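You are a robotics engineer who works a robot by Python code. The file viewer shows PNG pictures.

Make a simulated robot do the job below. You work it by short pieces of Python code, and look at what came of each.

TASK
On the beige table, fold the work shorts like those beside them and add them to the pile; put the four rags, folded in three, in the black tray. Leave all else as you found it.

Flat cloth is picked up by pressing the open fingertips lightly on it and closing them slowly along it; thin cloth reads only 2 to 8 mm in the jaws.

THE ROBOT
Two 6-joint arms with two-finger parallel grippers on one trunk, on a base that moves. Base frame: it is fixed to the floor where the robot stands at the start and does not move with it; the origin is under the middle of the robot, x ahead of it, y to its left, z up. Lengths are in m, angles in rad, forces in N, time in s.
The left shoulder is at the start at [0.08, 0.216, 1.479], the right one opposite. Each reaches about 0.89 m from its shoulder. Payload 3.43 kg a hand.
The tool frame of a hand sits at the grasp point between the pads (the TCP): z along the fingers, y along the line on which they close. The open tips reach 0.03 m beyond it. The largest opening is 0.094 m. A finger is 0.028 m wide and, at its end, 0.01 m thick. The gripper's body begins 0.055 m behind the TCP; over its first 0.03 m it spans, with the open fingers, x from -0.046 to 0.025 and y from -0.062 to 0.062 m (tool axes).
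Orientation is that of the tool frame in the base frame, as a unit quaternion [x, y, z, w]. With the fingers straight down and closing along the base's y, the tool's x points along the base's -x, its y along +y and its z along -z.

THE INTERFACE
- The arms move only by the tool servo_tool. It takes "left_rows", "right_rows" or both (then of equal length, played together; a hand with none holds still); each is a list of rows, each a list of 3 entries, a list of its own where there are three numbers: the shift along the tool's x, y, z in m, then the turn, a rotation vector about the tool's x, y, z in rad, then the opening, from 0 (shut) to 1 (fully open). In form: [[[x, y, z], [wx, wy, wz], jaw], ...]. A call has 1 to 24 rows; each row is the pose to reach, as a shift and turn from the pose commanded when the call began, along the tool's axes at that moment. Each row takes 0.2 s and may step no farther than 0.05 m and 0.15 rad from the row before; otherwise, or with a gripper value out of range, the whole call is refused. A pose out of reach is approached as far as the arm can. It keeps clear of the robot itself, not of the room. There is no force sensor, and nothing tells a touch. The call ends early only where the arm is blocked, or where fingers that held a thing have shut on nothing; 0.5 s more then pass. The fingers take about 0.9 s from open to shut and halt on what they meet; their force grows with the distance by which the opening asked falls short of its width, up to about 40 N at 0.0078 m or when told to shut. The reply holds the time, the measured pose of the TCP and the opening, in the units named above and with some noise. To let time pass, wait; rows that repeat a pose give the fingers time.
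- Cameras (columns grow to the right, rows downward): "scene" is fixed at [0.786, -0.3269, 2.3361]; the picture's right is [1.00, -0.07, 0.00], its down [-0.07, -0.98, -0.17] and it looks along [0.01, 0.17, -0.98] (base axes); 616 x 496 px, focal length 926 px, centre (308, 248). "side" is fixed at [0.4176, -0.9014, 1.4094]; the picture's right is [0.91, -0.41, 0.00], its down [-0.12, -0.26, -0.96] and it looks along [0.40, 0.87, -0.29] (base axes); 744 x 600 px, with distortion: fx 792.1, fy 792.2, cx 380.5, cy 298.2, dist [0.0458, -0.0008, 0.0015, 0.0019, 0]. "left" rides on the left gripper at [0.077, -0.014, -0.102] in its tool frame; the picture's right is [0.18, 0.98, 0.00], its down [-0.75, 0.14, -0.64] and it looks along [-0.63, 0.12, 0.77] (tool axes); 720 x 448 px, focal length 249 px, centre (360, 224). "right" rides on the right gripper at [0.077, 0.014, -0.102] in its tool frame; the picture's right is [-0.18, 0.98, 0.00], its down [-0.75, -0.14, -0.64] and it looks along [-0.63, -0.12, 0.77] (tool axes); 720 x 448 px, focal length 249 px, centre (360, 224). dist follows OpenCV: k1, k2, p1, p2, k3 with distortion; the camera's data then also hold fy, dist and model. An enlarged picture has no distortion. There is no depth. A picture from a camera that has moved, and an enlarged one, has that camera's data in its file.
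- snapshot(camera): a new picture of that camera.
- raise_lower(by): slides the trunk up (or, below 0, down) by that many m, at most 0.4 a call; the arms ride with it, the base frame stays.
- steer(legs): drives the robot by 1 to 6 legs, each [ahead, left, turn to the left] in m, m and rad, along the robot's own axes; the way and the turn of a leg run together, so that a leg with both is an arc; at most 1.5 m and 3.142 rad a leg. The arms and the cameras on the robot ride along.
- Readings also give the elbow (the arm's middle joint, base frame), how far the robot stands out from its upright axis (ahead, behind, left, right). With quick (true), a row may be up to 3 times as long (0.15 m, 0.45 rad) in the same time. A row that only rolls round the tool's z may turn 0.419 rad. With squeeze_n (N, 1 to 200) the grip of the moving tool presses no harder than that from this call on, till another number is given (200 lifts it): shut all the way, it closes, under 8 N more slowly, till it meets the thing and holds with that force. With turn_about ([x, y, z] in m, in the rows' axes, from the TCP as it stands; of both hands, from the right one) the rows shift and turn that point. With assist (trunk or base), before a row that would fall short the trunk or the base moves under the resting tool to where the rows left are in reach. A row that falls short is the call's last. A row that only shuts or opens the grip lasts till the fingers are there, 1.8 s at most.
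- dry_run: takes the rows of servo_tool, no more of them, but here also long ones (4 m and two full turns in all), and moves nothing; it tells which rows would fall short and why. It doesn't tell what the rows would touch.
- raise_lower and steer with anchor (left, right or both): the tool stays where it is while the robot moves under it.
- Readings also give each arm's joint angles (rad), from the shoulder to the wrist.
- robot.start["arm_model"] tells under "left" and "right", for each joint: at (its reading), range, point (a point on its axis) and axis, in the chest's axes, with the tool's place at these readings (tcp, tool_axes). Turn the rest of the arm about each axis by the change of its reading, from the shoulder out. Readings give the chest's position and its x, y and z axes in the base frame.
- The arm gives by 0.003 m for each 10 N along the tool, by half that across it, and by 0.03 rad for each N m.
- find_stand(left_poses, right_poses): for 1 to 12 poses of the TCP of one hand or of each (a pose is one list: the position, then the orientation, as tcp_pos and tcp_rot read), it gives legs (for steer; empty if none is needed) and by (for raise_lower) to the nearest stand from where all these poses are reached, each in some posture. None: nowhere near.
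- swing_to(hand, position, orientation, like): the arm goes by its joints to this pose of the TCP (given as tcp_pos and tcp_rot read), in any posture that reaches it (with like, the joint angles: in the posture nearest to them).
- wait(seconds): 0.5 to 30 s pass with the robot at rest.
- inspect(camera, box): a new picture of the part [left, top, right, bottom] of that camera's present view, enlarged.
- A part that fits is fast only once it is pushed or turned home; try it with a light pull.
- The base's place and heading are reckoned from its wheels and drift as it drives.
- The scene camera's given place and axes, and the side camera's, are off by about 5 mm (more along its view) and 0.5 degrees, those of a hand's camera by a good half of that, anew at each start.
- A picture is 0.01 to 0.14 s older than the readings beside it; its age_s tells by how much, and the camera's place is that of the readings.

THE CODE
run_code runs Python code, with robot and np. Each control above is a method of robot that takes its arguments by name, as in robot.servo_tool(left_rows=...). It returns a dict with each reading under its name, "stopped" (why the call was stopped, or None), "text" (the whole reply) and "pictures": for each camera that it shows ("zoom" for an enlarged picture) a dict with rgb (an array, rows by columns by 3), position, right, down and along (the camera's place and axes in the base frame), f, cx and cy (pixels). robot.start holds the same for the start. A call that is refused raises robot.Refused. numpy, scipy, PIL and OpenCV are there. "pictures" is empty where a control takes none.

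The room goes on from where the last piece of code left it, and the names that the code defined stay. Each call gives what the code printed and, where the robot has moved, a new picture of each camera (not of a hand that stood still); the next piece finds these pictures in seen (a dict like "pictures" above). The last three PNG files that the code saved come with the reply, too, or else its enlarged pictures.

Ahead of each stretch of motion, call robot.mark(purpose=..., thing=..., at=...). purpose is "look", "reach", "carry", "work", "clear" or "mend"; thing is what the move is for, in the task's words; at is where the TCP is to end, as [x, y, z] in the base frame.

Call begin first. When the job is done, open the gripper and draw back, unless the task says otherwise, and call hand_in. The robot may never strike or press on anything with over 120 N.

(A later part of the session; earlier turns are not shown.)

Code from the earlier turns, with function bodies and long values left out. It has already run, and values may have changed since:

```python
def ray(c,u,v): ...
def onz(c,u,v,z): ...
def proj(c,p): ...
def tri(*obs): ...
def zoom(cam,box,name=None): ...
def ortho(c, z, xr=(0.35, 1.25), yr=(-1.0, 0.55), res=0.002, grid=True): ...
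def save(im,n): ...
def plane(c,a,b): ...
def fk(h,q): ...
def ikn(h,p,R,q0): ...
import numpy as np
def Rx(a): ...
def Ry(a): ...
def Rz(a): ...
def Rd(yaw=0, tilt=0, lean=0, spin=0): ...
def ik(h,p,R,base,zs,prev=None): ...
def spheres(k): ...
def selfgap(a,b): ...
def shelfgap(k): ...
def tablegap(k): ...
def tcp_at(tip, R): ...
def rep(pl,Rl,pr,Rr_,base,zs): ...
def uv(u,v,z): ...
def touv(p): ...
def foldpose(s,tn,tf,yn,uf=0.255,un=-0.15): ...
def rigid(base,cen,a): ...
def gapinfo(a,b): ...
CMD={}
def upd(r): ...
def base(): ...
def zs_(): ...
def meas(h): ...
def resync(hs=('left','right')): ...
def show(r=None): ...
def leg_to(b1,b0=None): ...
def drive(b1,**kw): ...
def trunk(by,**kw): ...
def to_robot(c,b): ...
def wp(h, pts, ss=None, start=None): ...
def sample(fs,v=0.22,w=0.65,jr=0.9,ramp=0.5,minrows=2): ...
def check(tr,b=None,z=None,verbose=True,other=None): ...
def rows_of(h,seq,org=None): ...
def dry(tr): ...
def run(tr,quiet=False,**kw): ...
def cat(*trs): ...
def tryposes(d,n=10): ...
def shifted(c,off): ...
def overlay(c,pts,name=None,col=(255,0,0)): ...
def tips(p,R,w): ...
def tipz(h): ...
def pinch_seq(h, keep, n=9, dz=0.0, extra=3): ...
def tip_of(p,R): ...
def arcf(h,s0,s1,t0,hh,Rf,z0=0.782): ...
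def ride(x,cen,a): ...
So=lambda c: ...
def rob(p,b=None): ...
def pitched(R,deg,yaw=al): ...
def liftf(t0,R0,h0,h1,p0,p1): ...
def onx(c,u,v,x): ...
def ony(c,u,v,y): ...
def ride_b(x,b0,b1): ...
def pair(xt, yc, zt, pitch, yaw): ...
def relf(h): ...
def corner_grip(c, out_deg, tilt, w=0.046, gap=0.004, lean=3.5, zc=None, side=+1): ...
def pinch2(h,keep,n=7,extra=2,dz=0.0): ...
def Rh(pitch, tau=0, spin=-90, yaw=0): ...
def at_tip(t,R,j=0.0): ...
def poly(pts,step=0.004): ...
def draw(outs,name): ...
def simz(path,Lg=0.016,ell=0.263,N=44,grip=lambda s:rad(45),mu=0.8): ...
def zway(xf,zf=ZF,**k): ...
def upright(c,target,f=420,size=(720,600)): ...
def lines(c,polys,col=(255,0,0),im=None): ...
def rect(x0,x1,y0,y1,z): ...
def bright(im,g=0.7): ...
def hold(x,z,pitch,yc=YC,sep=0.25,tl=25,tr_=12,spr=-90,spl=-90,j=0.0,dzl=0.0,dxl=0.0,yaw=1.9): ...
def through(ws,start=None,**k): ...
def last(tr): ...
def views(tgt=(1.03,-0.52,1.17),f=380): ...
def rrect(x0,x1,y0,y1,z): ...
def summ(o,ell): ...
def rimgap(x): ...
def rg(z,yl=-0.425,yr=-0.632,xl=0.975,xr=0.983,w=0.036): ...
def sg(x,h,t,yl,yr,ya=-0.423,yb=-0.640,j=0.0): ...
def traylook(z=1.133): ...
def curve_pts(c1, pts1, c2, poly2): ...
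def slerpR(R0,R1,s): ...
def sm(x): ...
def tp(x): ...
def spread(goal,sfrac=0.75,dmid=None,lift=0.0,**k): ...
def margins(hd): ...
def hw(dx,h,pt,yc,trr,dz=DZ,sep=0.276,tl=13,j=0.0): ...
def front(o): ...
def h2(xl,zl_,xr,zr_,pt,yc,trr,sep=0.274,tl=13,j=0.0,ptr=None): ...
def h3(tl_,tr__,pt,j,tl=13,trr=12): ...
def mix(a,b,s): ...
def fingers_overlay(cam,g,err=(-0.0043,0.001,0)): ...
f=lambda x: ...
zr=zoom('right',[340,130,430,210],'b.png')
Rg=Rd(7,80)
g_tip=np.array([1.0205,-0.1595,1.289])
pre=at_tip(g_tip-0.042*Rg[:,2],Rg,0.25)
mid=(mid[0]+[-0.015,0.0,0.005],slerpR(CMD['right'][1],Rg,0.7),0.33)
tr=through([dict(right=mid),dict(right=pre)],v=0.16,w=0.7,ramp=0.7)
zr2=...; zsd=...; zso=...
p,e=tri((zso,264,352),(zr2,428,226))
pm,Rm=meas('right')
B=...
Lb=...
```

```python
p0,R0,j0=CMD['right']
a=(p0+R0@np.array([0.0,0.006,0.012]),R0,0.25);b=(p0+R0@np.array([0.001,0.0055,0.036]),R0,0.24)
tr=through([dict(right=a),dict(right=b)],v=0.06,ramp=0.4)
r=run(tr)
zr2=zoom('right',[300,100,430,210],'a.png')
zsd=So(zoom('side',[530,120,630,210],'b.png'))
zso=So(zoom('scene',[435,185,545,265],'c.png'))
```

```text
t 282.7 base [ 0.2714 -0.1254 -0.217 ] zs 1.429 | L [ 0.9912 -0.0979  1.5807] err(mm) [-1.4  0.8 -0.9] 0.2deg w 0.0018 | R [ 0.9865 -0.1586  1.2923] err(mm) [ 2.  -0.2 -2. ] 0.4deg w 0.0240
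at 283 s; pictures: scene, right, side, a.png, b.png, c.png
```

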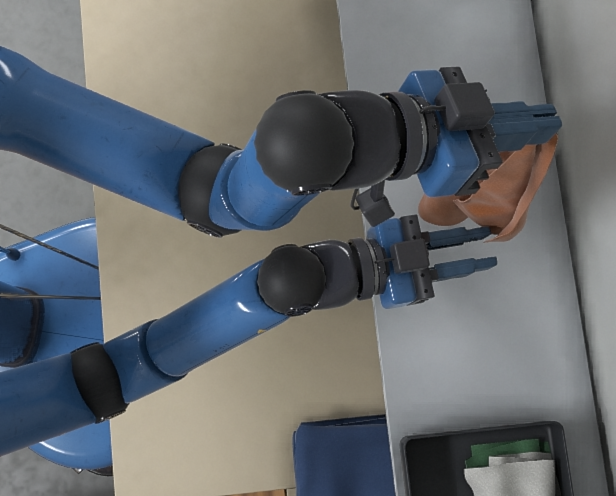

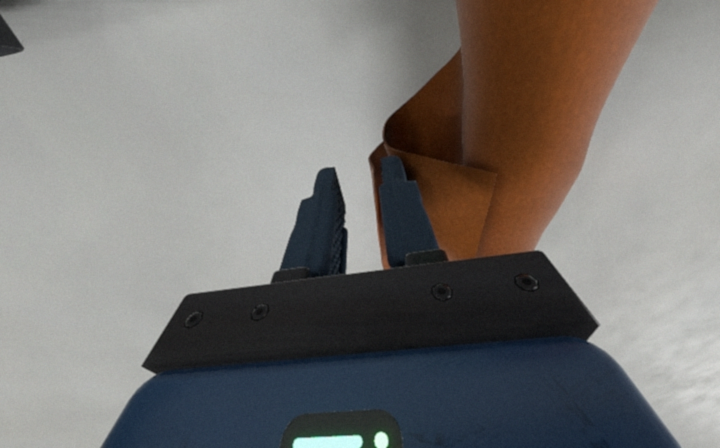

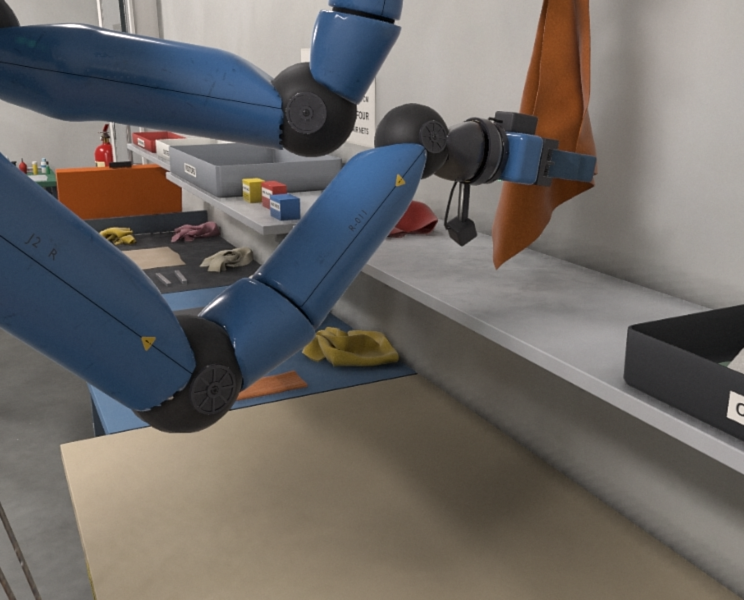

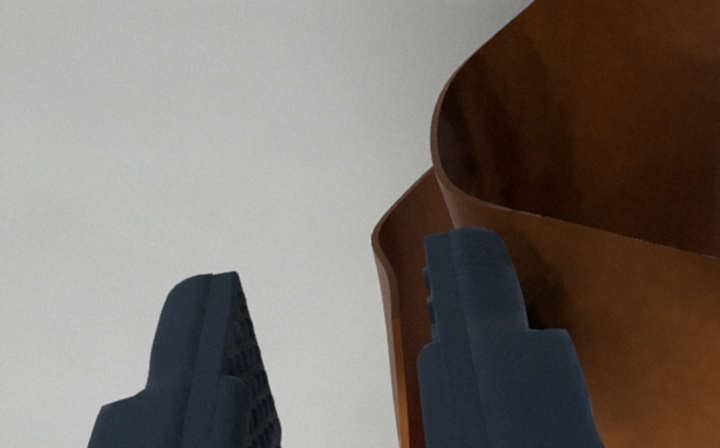

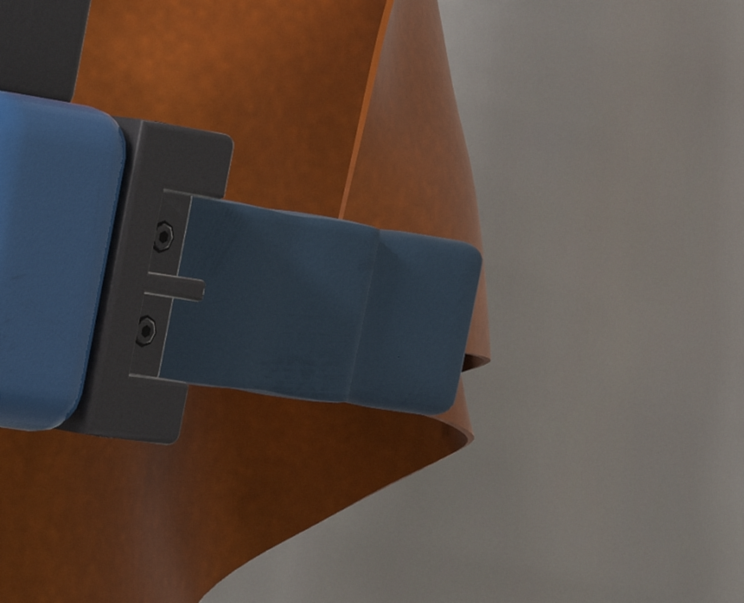

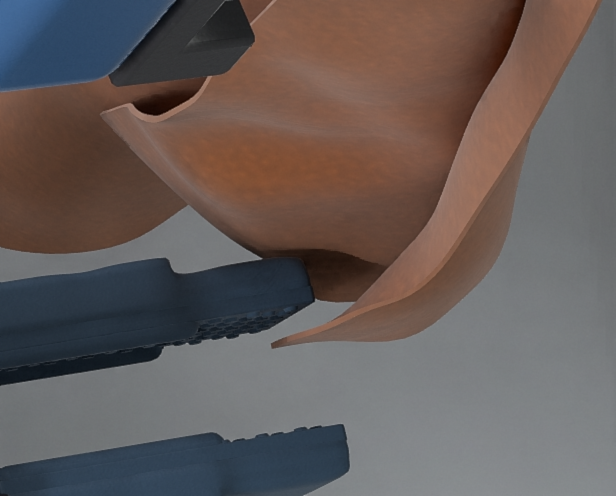

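```python
p,e=tri((zso,272,346),(zr2,396,318));pm,Rm=meas('right');print(p,e,'in tool',Rm.T@(p-pm))
p0,R0,j0=CMD['right']
b=(p0+R0@np.array([-0.001,-0.003,0.012]),R0,0.24)
tr=through([dict(right=b)],v=0.04,ramp=0.3)
r=run(tr)
zr2=zoom('right',[300,100,430,230],'a.png')
zso=So(zoom('scene',[445,185,555,265],'c.png'))
```

```text
[ 1.0093 -0.1492  1.2828] [0.0025, 0.0025] in tool [0.0052 0.0067 0.025 ]
t 284.2 base [ 0.2714 -0.1254 -0.217 ] zs 1.429 | L [ 0.9912 -0.0981  1.5808] err(mm) [-1.4  0.6 -0.8] 0.2deg w 0.0018 | R [ 0.9985 -0.1602  1.2912] err(mm) [ 1.8 -0.3 -2. ] 0.5deg w 0.0240
at 284 s; pictures: scene, right, side, a.png, c.png
```

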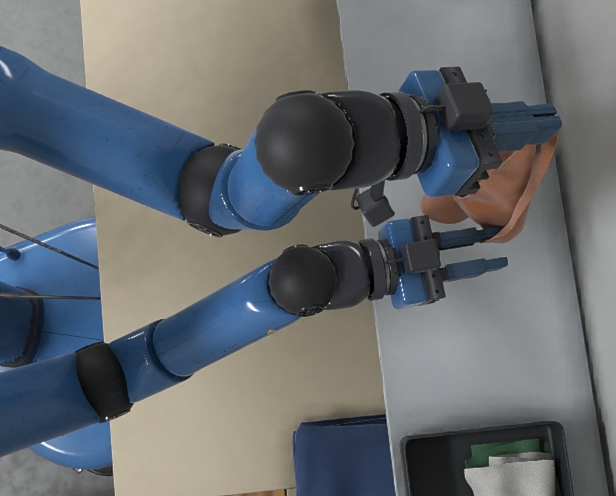

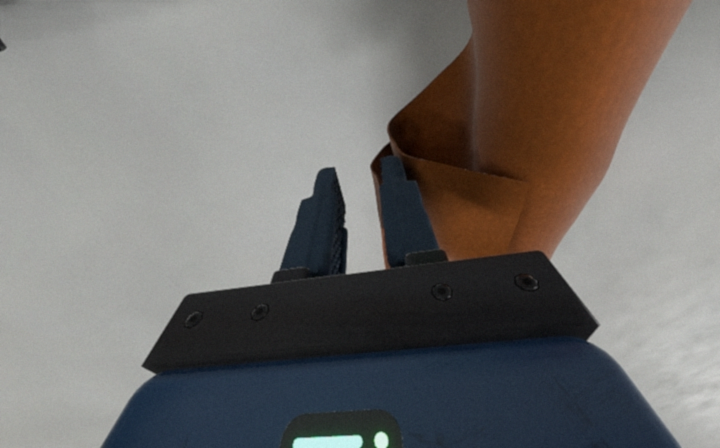

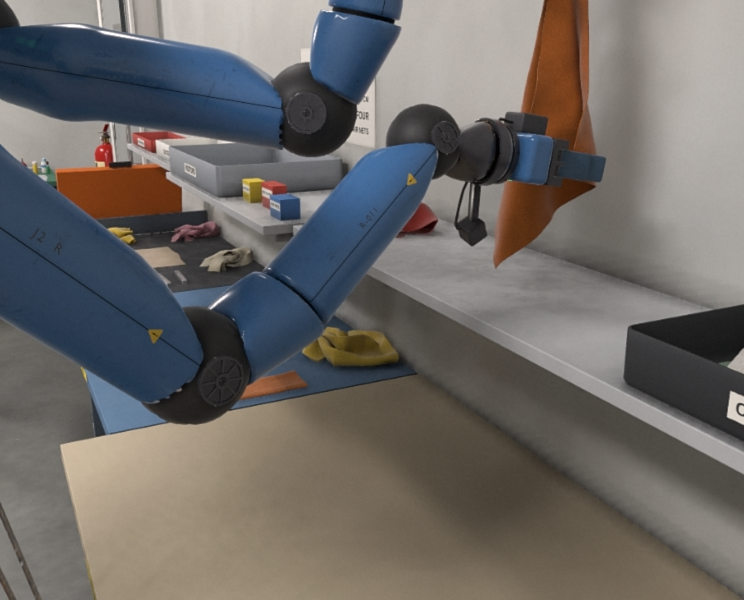

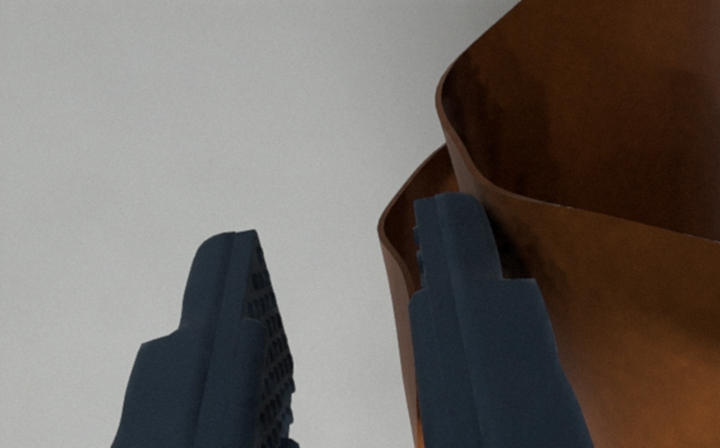

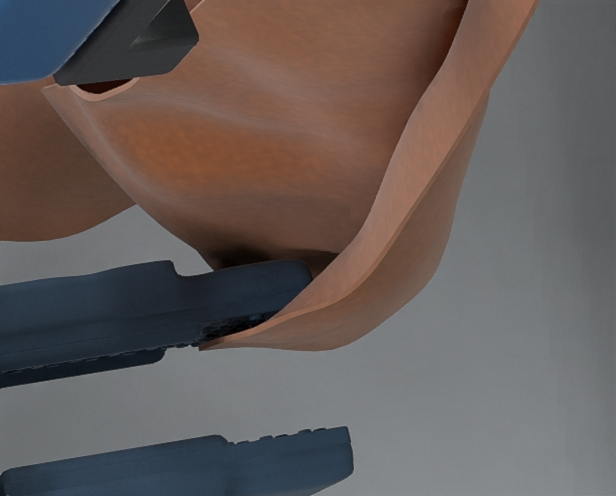

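```python
p0,R0,j0=CMD['right']
rows=[(p0+R0@np.array([0,0.008*min(1,i/4),-0.002*min(1,i/4)]),R0,j0*(1-min(1,i/4))) for i in range(1,7)]
r=run(dict(right=rows))
zr2=zoom('right',[300,100,430,230],'a.png')
print(tp(meas('left')),tp(meas('right')),np.linalg.norm(tp(meas('left'))-tp(meas('right'))))
```

```text
t 285.7 base [ 0.2714 -0.1254 -0.217 ] zs 1.429 | L [ 0.9911 -0.098   1.5808] err(mm) [-1.5  0.7 -0.8] 0.2deg w 0.0018 | R [ 0.9954 -0.1519  1.2919] err(mm) [ 1.6  0.3 -1.6] 0.4deg w 0.0018
[ 1.0185 -0.0943  1.5692] [ 1.0247 -0.1484  1.2866] 0.2878086572774115
at 286 s; pictures: scene, right, side, a.png
```

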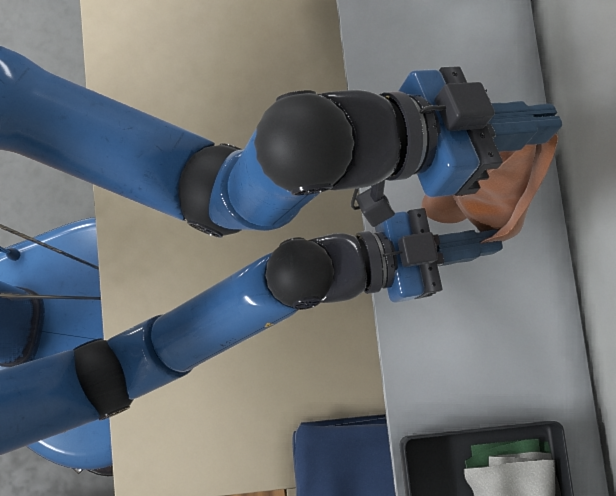

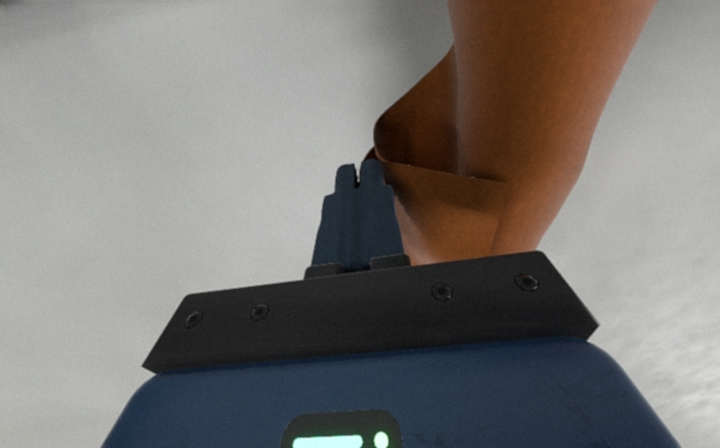

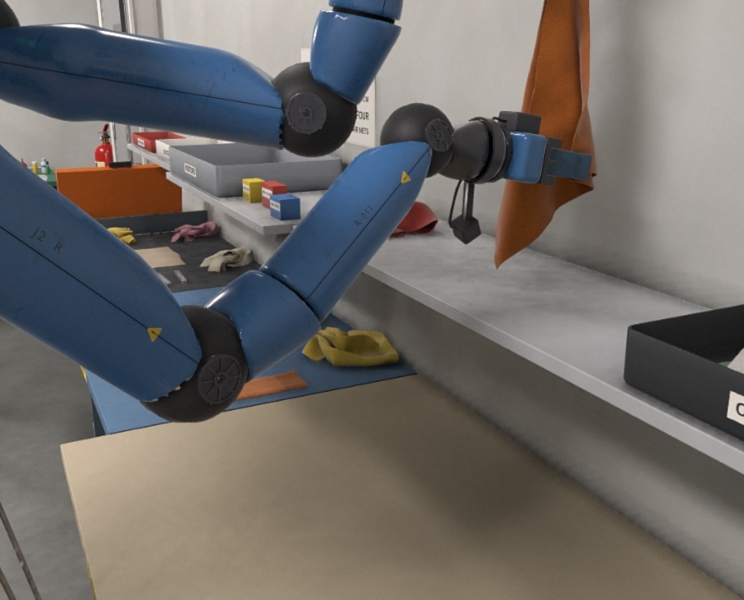

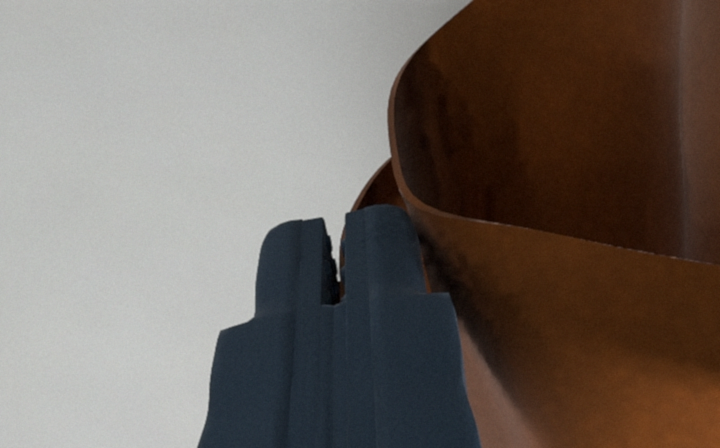

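```python
goal=hold(1.072,1.487,62,yc=-0.545,sep=0.276,tl=24,tr_=9,spl=-90,spr=90)
tr=spread(goal,sfrac=0.7,dmid=0.022,lift=0.01,v=0.18,w=0.6,ramp=0.8)
check(tr)
print([round(float(np.linalg.norm(tp(a)-tp(b))),3) for a,b in zip(tr['left'],tr['right'])])
for a,b in list(zip(tr['left'],tr['right']))[::2]: print(tp(a),tp(b))
print(dry(tr)['text'])
```

```text
24 rows {'self': (0.017, 0), 'Lreach': (0.049, 23), 'Llim': (0.201, 0), 'Lshelf': (0.219, 7), 'Ltable': (0.507, 13), 'Lsing': (1.238, 23), 'Rreach': (0.021, 23), 'Rlim': (0.489, 13), 'Rshelf': (0.082, 0), 'Rtable': (0.328, 0), 'Rsing': (0.876, 0), 'L-dq': (-0.094, 14), 'R-dq': (-0.158, 3)}
[0.286, 0.285, 0.283, 0.281, 0.278, 0.276, 0.273, 0.271, 0.268, 0.266, 0.264, 0.262, 0.26, 0.259, 0.259, 0.26, 0.261, 0.263, 0.265, 0.268, 0.271, 0.274, 0.275, 0.276]
[ 1.0203 -0.0959  1.5702] [ 1.0236 -0.1546  1.29  ]
[ 1.022  -0.1018  1.5712] [ 1.0262 -0.1902  1.3019]
[ 1.025  -0.1133  1.5723] [ 1.0307 -0.2486  1.3291]
[ 1.0284 -0.1276  1.5727] [ 1.0353 -0.3046  1.3646]
[ 1.0321 -0.1451  1.5718] [ 1.0399 -0.3554  1.4056]
[ 1.0363 -0.1668  1.5691] [ 1.0446 -0.4016  1.4493]
[ 1.0411 -0.1955  1.5634] [ 1.0498 -0.4459  1.4929]
[ 1.0468 -0.233   1.5533] [ 1.0555 -0.4907  1.5276]
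[ 1.0525 -0.2752  1.5394] [ 1.0612 -0.536   1.5386]
[ 1.0582 -0.3218  1.5219] [ 1.067  -0.5872  1.5219]
[ 1.0637 -0.3711  1.502 ] [ 1.0727 -0.6425  1.502 ]
[ 1.0669 -0.4018  1.4892] [ 1.076  -0.677   1.4892]
DRY: every row is in reach
every row is in reach
at 286 s; pictures: scene, side
```

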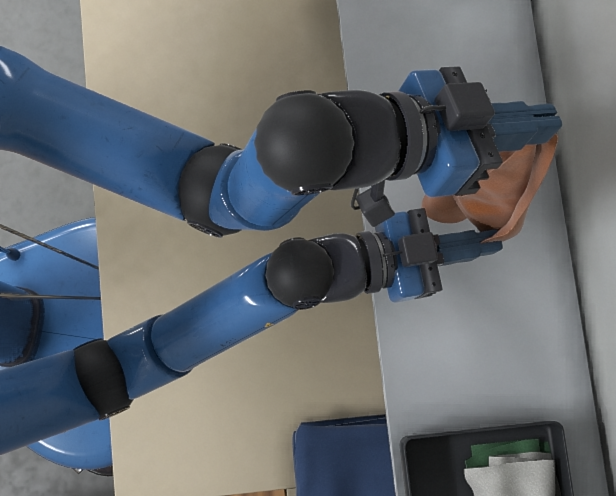

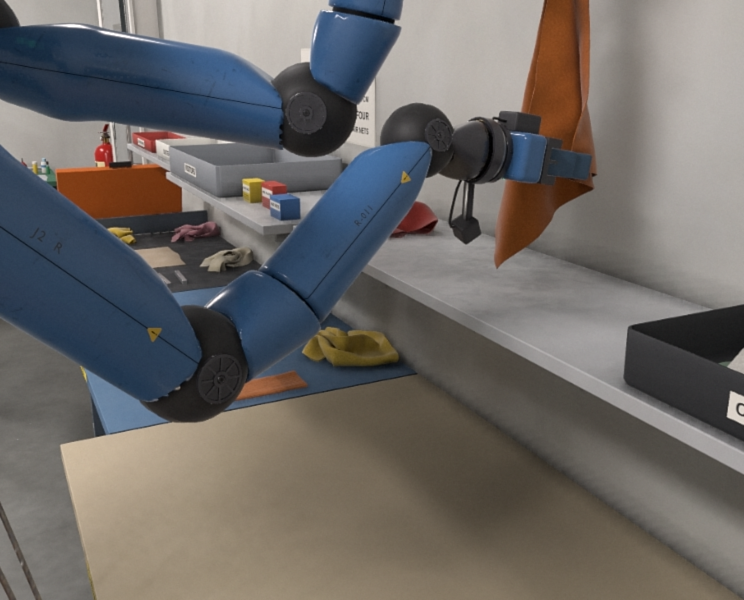

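```python
goal=hold(1.072,1.495,62,yc=-0.545,sep=0.276,tl=24,tr_=9,spl=-90,spr=90)
tr=spread(goal,sfrac=0.7,dmid=0.022,lift=0.01,v=0.17,w=0.6,ramp=0.9)
check(tr)
robot.mark(purpose="carry",thing="orange rag",at=[float(v) for v in goal['right'][0]])
r=run(tr)
```

```text
25 rows {'self': (0.016, 0), 'Lreach': (0.047, 24), 'Llim': (0.2, 0), 'Lshelf': (0.219, 9), 'Ltable': (0.508, 13), 'Lsing': (1.241, 24), 'Rreach': (0.019, 24), 'Rlim': (0.488, 13), 'Rshelf': (0.082, 0), 'Rtable': (0.328, 0), 'Rsing': (0.874, 0), 'L-dq': (-0.093, 14), 'R-dq': (-0.152, 4)}
t 292.0 base [ 0.2714 -0.1253 -0.217 ] zs 1.429 | L [ 1.0421 -0.3968  1.5066] err(mm) [-0.7 -1.1 -1.3] 0.4deg w 0.0018 | R [ 1.051  -0.6783  1.5078] err(mm) [ 0.7  0.8 -1.1] 0.2deg w 0.0018
at 292 s; pictures: scene, right, left, side
```

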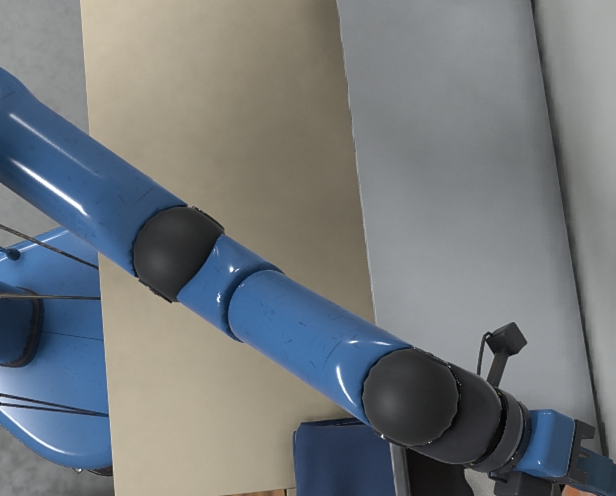

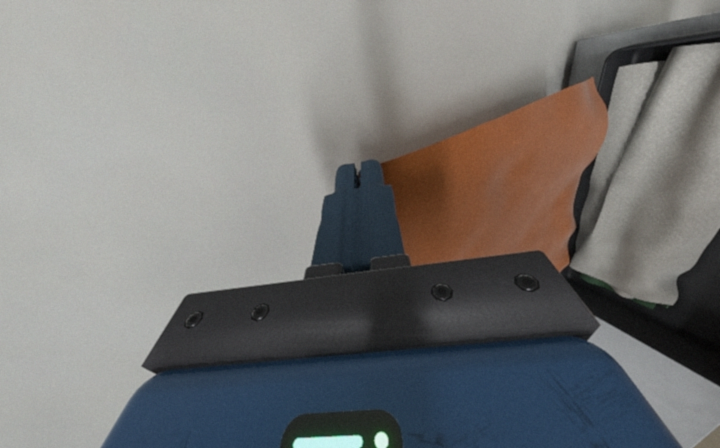

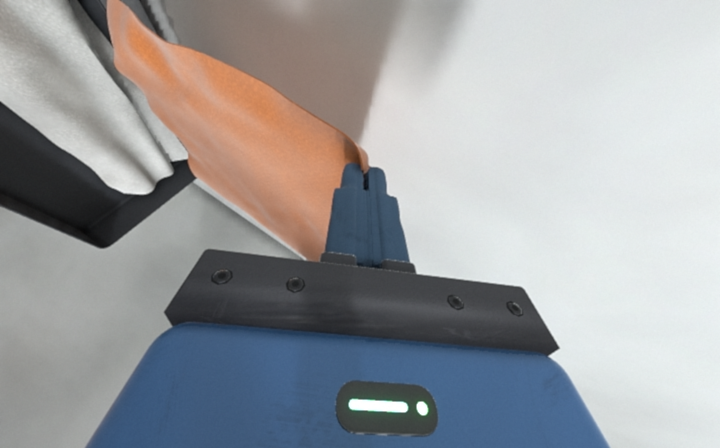

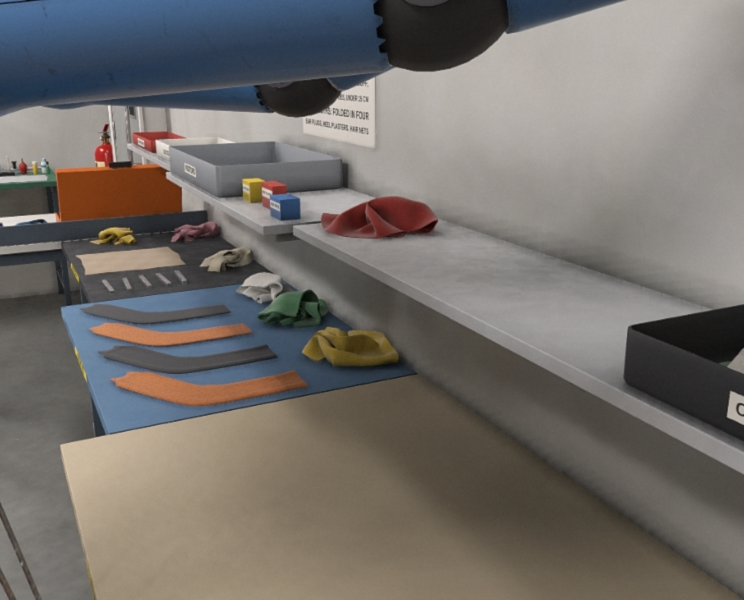

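```python
redD=So(zoom('side',[310,180,450,250]))
zl=zoom('left',[60,-0,260,200],'a.png');zr=zoom('right',[520,50,680,300],'b.png');zl2=zoom('left',[70,0,190,80],'c.png')
l=robot.snapshot(camera='left')['pictures']['left'];r_=robot.snapshot(camera='right')['pictures']['right']
```

```text
at 293 s; pictures: a.png, b.png, c.png
```

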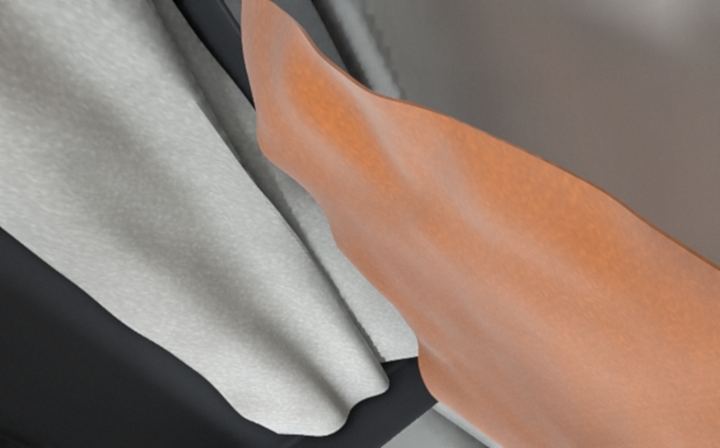

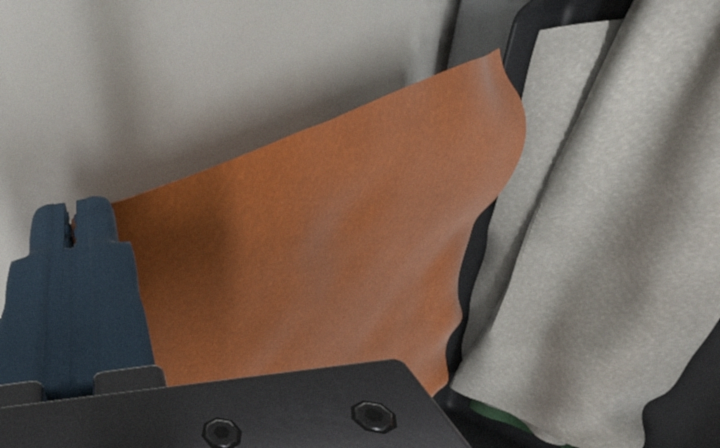

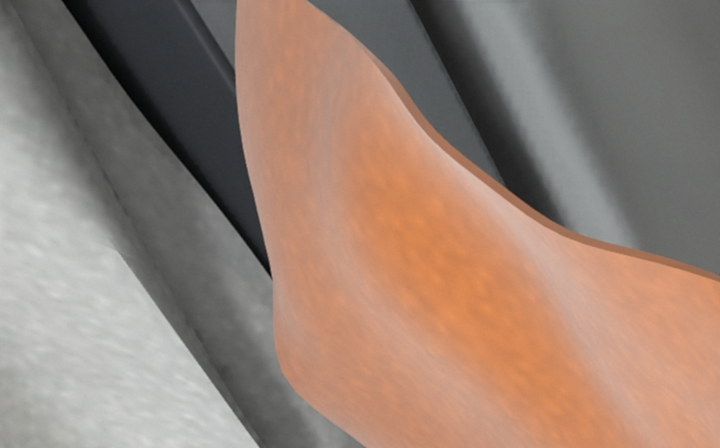

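```python
print('BR',tri((zl,438,401),(zr,499,48)))
print('bulge',tri((zl,419,355),(zr,526,125)))
print('w1',tri((zl,335,240),(zr,461,310)),'w2',tri((zl,260,150),(zr,447,380)))
print(tp(meas('left')),tp(meas('right')))
for z in (1.19,1.20,1.21,1.22):
    print(z,'BL approx',onz(l,112,-6,z).round(3),'left bottom',[onz(l,u,v,z).round(3) for u,v in [(108,10),(115,65),(145,92),(152,112),(187,152),(196,179)]])
print('left edge x=1.075',[onx(l,u,v,1.075).round(3) for u,v in [(365,152),(330,124),(290,98),(250,70),(200,52),(170,43),(140,22),(120,0)]])
print('right edge x=1.078',[onx(r_,u,v,1.078).round(3) for u,v in [(383,163),(450,135),(520,108),(592,77)]])
```

```text
BR (array([ 1.0971, -0.6896,  1.1958]), [0.0095, 0.0095])
bulge (array([ 1.0921, -0.646 ,  1.1853]), [0.0049, 0.0049])
w1 (array([ 1.0805, -0.5268,  1.2101]), [0.0029, 0.0029]) w2 (array([ 1.0714, -0.4717,  1.219 ]), [0.0033, 0.0033])
[ 1.0666 -0.4083  1.4936] [ 1.0773 -0.6821  1.4938]
1.19 BL approx [ 1.117 -0.436  1.19 ] left bottom [array([ 1.107, -0.446,  1.19 ]), array([ 1.084, -0.488,  1.19 ]), array([ 1.095, -0.525,  1.19 ]), array([ 1.09, -0.55,  1.19]), array([ 1.101, -0.632,  1.19 ]), array([ 1.09 , -0.692,  1.19 ])]
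1.2 BL approx [ 1.113 -0.432  1.2  ] left bottom [array([ 1.103, -0.441,  1.2  ]), array([ 1.081, -0.482,  1.2  ]), array([ 1.092, -0.518,  1.2  ]), array([ 1.086, -0.542,  1.2  ]), array([ 1.097, -0.622,  1.2  ]), array([ 1.086, -0.68 ,  1.2  ])]
1.21 BL approx [ 1.109 -0.427  1.21 ] left bottom [array([ 1.099, -0.436,  1.21 ]), array([ 1.078, -0.476,  1.21 ]), array([ 1.088, -0.511,  1.21 ]), array([ 1.083, -0.534,  1.21 ]), array([ 1.093, -0.612,  1.21 ]), array([ 1.083, -0.668,  1.21 ])]
1.22 BL approx [ 1.105 -0.423  1.22 ] left bottom [array([ 1.095, -0.431,  1.22 ]), array([ 1.075, -0.47 ,  1.22 ]), array([ 1.085, -0.503,  1.22 ]), array([ 1.08 , -0.526,  1.22 ]), array([ 1.09 , -0.601,  1.22 ]), array([ 1.08 , -0.655,  1.22 ])]
left edge x=1.075 [array([ 1.075, -0.391,  1.488]), array([ 1.075, -0.387,  1.463]), array([ 1.075, -0.386,  1.435]), array([ 1.075, -0.384,  1.407]), array([ 1.075, -0.393,  1.365]), array([ 1.075, -0.401,  1.335]), array([ 1.075, -0.399,  1.309]), array([ 1.075, -0.391,  1.298])]
right edge x=1.078 [array([ 1.078, -0.69 ,  1.476]), array([ 1.078, -0.693,  1.422]), array([ 1.078, -0.695,  1.354]), array([ 1.078, -0.701,  1.267])]
at 293 s; pictures: none, as the robot has not moved
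```

```python
robot.wait(seconds=1.0)
zl=zoom('left',[150,120,260,230],'a.png');zr=zoom('right',[540,50,660,170],'b.png');zr2=zoom('right',[530,170,630,290],'c.png')
l=robot.snapshot(camera='left')['pictures']['left'];r_=robot.snapshot(camera='right')['pictures']['right']
```

```text
at 294 s; pictures: scene, side, a.png, b.png, c.png
```

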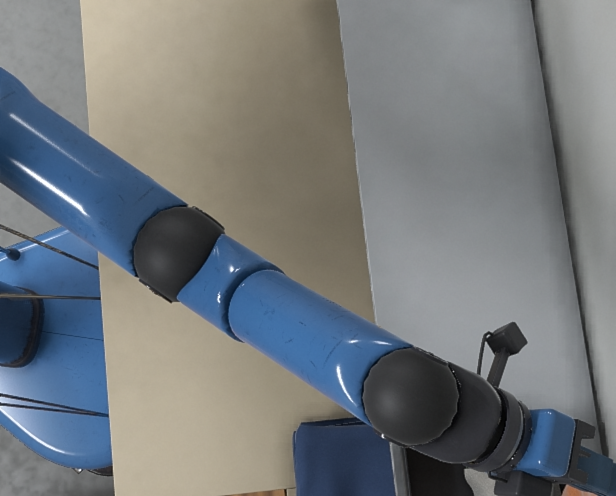

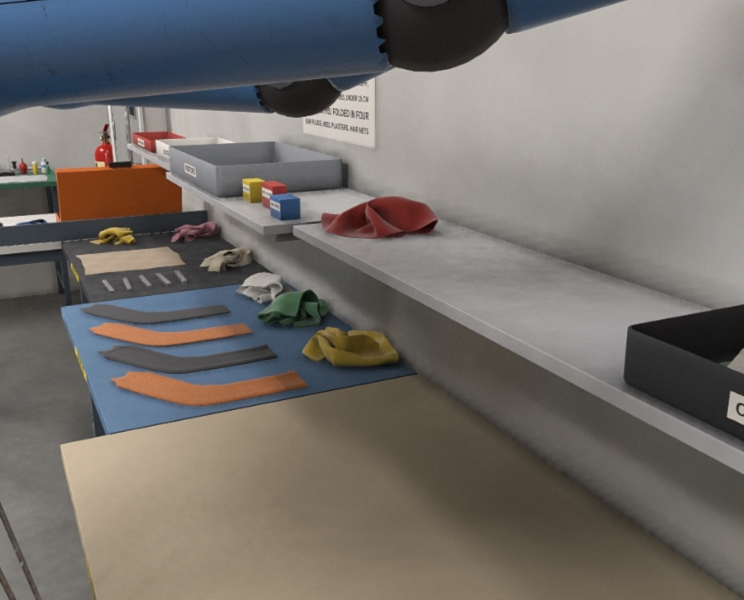

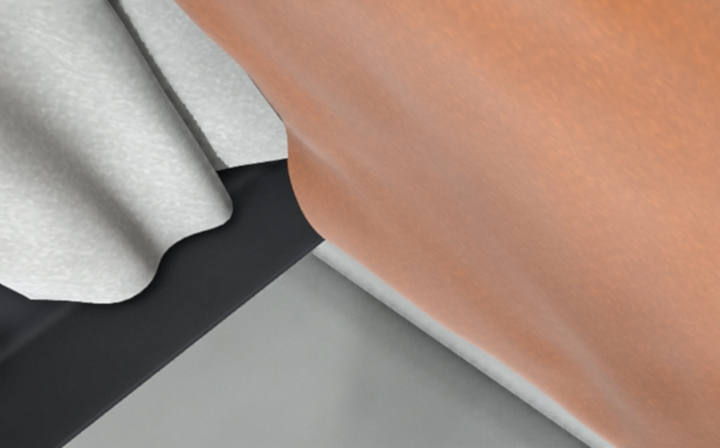

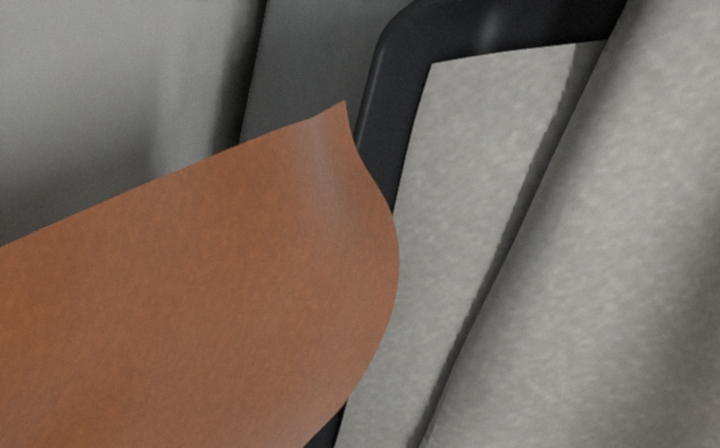

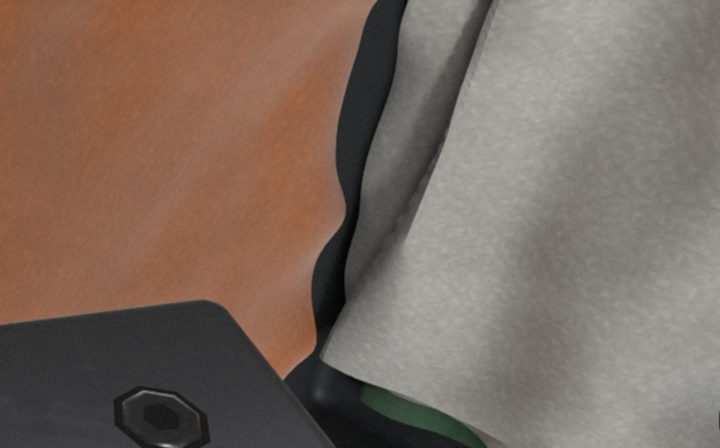

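```python
h0=1.151;xf=1.090
def ho(x,z,pt,yc=-0.543,sep=0.276,tl=24,trr=9,dzl=0.0,dxl=0.0,j=0.0): return hold(x,z,pt,yc=yc,sep=sep,tl=tl,tr_=trr,spl=-90,spr=90,dzl=dzl,dxl=dxl,j=j)
ws=[ho(1.064,1.470,62),ho(1.068,1.450,62),ho(1.087,1.438,62),ho(1.086,1.428,62),ho(xf-0.018,h0+0.256,62),ho(xf-0.095,h0+0.178,60)]
tr=through(ws,v=0.07,w=0.4,ramp=0.5)
check(tr)
for a in tr['left']: print(tp(a))
```

```text
18 rows {'self': (0.196, 16), 'Lreach': (0.049, 0), 'Llim': (0.709, 17), 'Lshelf': (0.198, 17), 'Ltable': (0.401, 17), 'Lsing': (1.153, 6), 'Rreach': (0.02, 5), 'Rlim': (0.669, 0), 'Rshelf': (0.198, 17), 'Rtable': (0.42, 17), 'Rsing': (1.078, 6), 'L-dq': (-0.064, 5), 'R-dq': (-0.107, 5)}
[ 1.0654 -0.4066  1.4915]
[ 1.0616 -0.4057  1.483 ]
[ 1.0594 -0.4051  1.4699]
[ 1.0612 -0.4051  1.4566]
[ 1.0685 -0.4051  1.4462]
[ 1.0808 -0.4051  1.4407]
[ 1.0814 -0.4051  1.4279]
[ 1.0751 -0.4051  1.4162]
[ 1.0665 -0.4051  1.4058]
[ 1.058  -0.4051  1.3952]
[ 1.0493 -0.4051  1.3848]
[ 1.0403 -0.4051  1.3746]
[ 1.031  -0.4051  1.3648]
[ 1.0213 -0.4051  1.3552]
[ 1.0113 -0.4051  1.346 ]
[ 1.0011 -0.4051  1.3373]
[ 0.9937 -0.4051  1.3315]
[ 0.9904 -0.4051  1.329 ]
at 294 s; pictures: none, as the robot has not moved
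```

```python
tr=through([ho(1.064,1.470,62),ho(1.068,1.452,62),ho(1.085,1.438,62)],v=0.06,w=0.4,ramp=0.5)
robot.mark(purpose="work",thing="orange rag",at=[float(v) for v in ws[-1]['right'][0]])
r=run(tr)
zl=zoom('left',[80,0,280,220],'a.png');zr=zoom('right',[500,50,680,300],'b.png')
```

```text
t 295.9 base [ 0.2714 -0.1254 -0.217 ] zs 1.429 | L [ 1.0543 -0.3951  1.4499] err(mm) [-1.5 -1.4 -1. ] 0.5deg w 0.0018 | R [ 1.0636 -0.677   1.4505] err(mm) [ 0.3  0.1 -1.4] 0.2deg w 0.0018
at 296 s; pictures: scene, right, left, side, a.png, b.png
```

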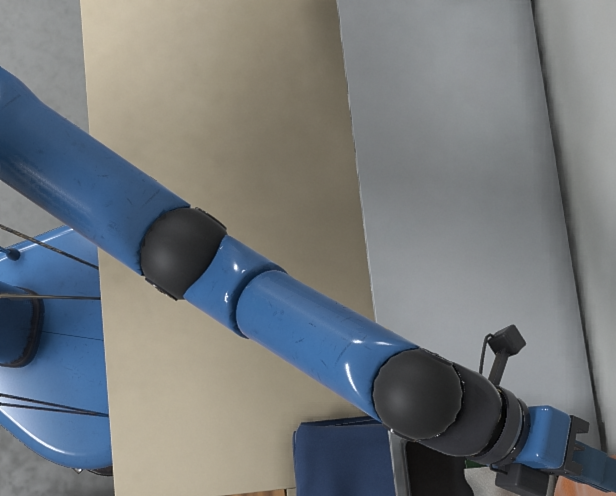

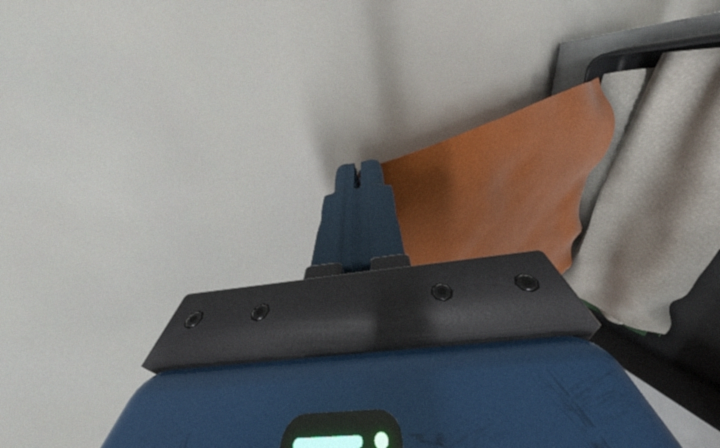

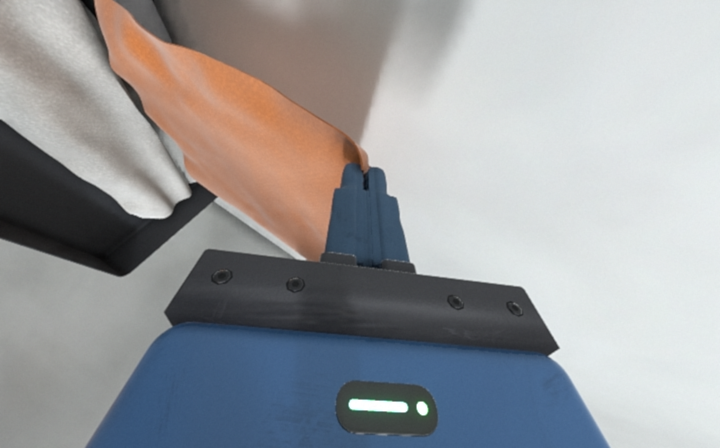

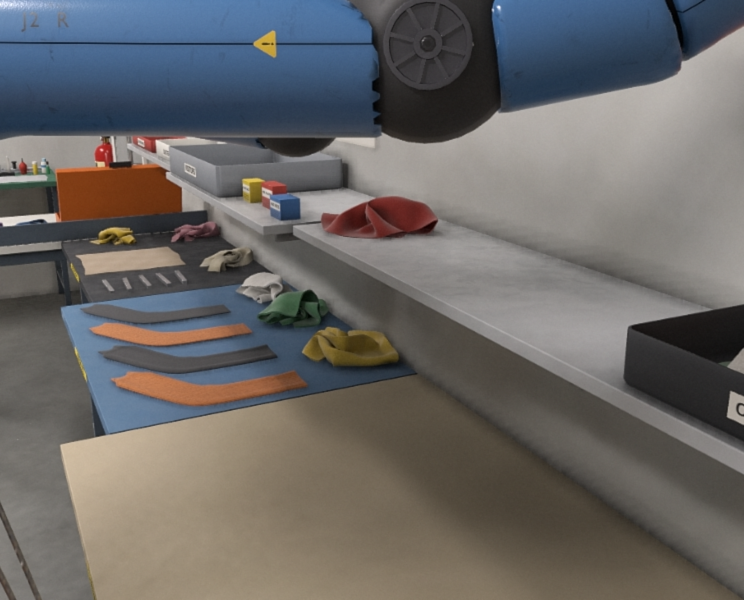

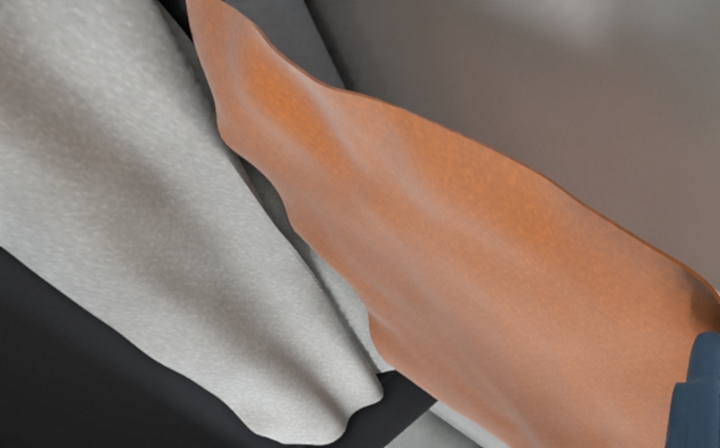

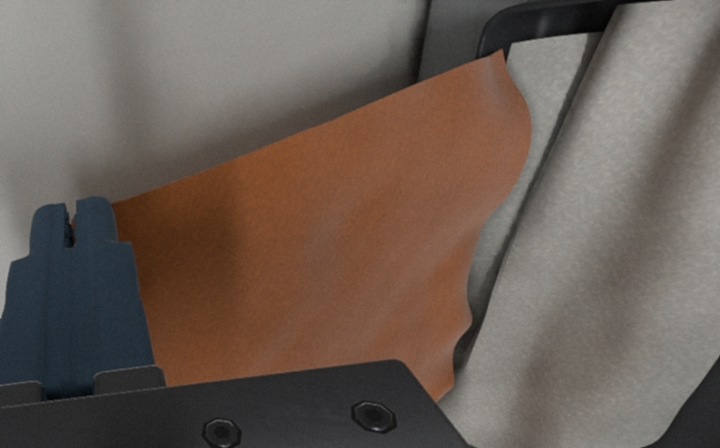

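```python
ws=[ho(1.084,1.426,62),ho(xf-0.019,h0+0.256,62),ho(xf-0.095,h0+0.179,60)]
tr=through(ws,v=0.075,w=0.4,ramp=0.5)
r=run(tr)
zr=zoom('right',[380,30,600,200],'a.png');zl=zoom('left',[130,0,370,200],'b.png');zs=So(zoom('scene',[450,416,570,496],'c.png'))
```

```text
t 299.2 base [ 0.2714 -0.1254 -0.217 ] zs 1.429 | L [ 0.9647 -0.3948  1.3433] err(mm) [-1.6 -1.1 -0.4] 0.3deg w 0.0018 | R [ 0.9742 -0.6766  1.3445] err(mm) [ 0.4  0.5 -0.3] 0.3deg w 0.0018
at 299 s; pictures: scene, right, left, side, a.png, b.png, c.png
```

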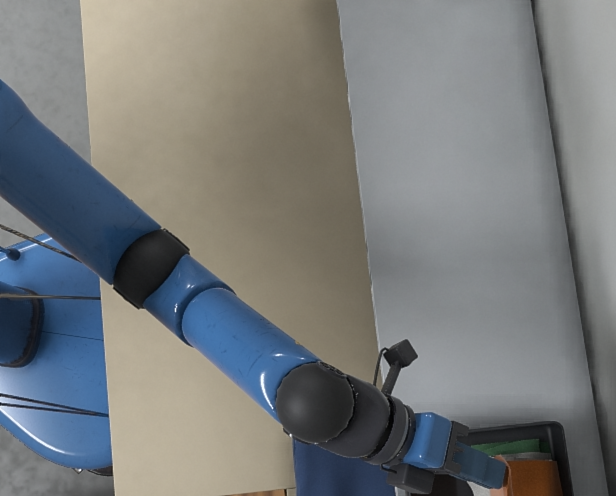

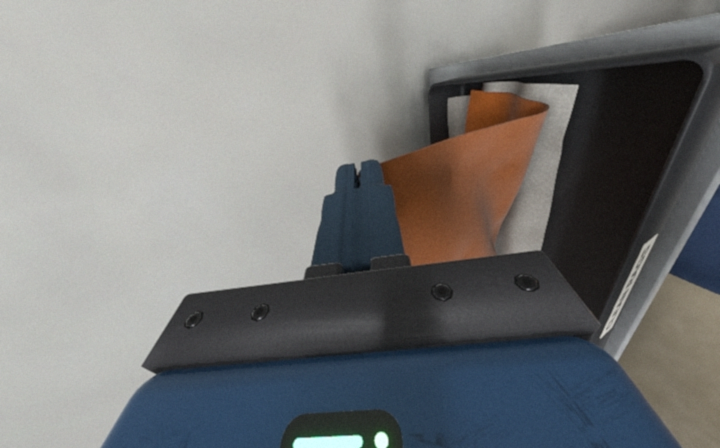

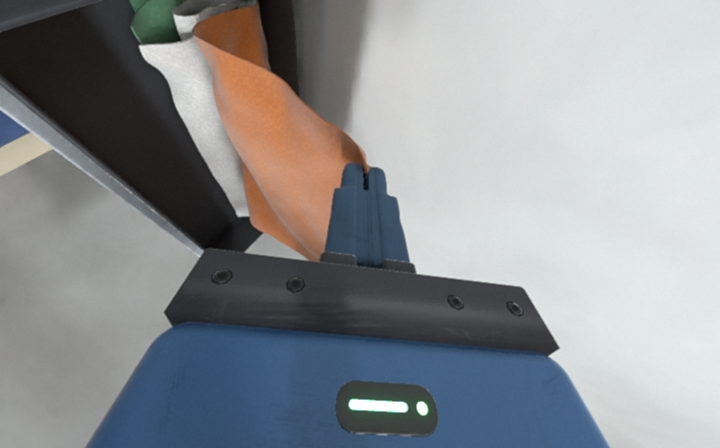

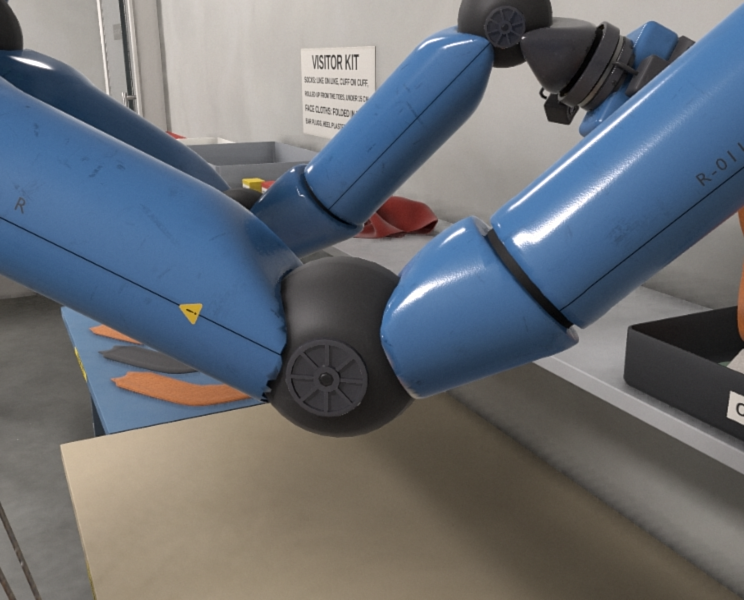

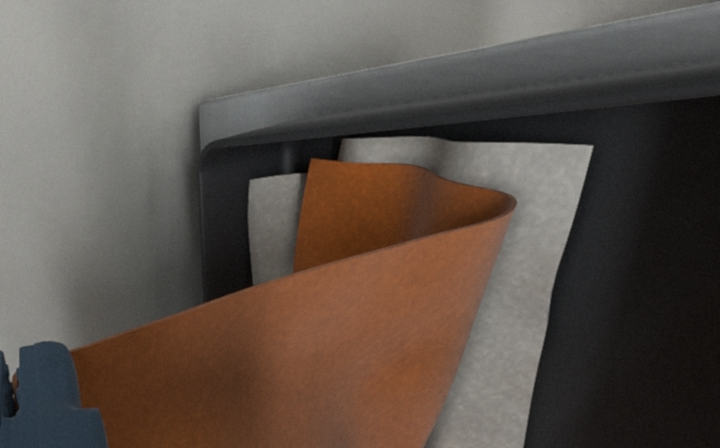

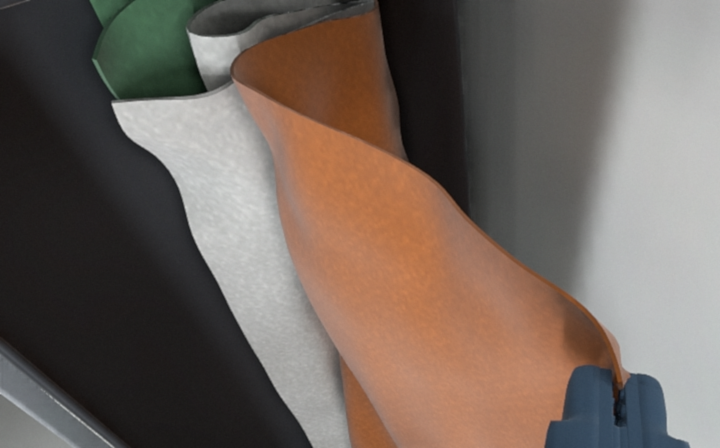

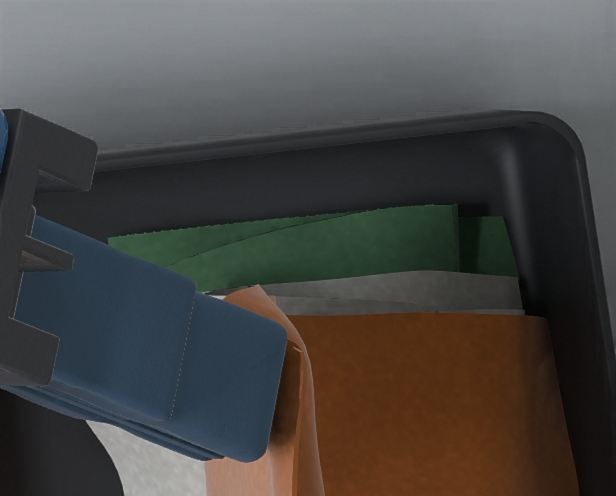

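```python
l=robot.snapshot(camera='left')['pictures']['left'];r_=robot.snapshot(camera='right')['pictures']['right']
print('L free',tri((zl,374,10),(zs,547,318)), onz(zs,547,318,1.152))
for z in (1.15,1.16,1.17):
    print(z,'R free',onz(zr,310,158,z).round(3),'R foot',onz(zr,516,203,z).round(3),'L foot',onz(zl,231,72,z).round(3))
    print('   foot line L',[onz(l,u,v,z).round(3) for u,v in [(212,80),(218,115),(243,160),(250,222)]],'R',[onz(r_,u,v,z).round(3) for u,v in [(535,150),(518,195),(494,243)]])
print('R foot tri',tri((zr,516,203),(l,251,224)))
```

```text
L free (array([ 1.1019, -0.4144,  1.1351]), [0.0008, 0.0008]) [ 1.098  -0.4126  1.152 ]
1.15 R free [ 1.077 -0.699  1.15 ] R foot [ 0.998 -0.686  1.15 ] L foot [ 1.022 -0.409  1.15 ]
   foot line L [array([ 1.024, -0.448,  1.15 ]), array([ 1.017, -0.483,  1.15 ]), array([ 1.028, -0.559,  1.15 ]), array([ 1.002, -0.698,  1.15 ])] R [array([ 1.002, -0.649,  1.15 ]), array([ 1.009, -0.601,  1.15 ]), array([ 1.027, -0.527,  1.15 ])]
1.16 R free [ 1.069 -0.701  1.16 ] R foot [ 0.992 -0.688  1.16 ] L foot [ 1.016 -0.403  1.16 ]
   foot line L [array([ 1.018, -0.441,  1.16 ]), array([ 1.012, -0.473,  1.16 ]), array([ 1.022, -0.546,  1.16 ]), array([ 0.998, -0.679,  1.16 ])] R [array([ 0.996, -0.653,  1.16 ]), array([ 1.003, -0.606,  1.16 ]), array([ 1.02 , -0.536,  1.16 ])]
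1.17 R free [ 1.06  -0.703  1.17 ] R foot [ 0.987 -0.69   1.17 ] L foot [ 1.01  -0.397  1.17 ]
   foot line L [array([ 1.012, -0.433,  1.17 ]), array([ 1.006, -0.464,  1.17 ]), array([ 1.016, -0.533,  1.17 ]), array([ 0.993, -0.659,  1.17 ])] R [array([ 0.991, -0.657,  1.17 ]), array([ 0.997, -0.612,  1.17 ]), array([ 1.014, -0.545,  1.17 ])]
R foot tri (array([ 0.996 , -0.6875,  1.1582]), [0.0024, 0.0024])
at 299 s; pictures: none, as the robot has not moved
```

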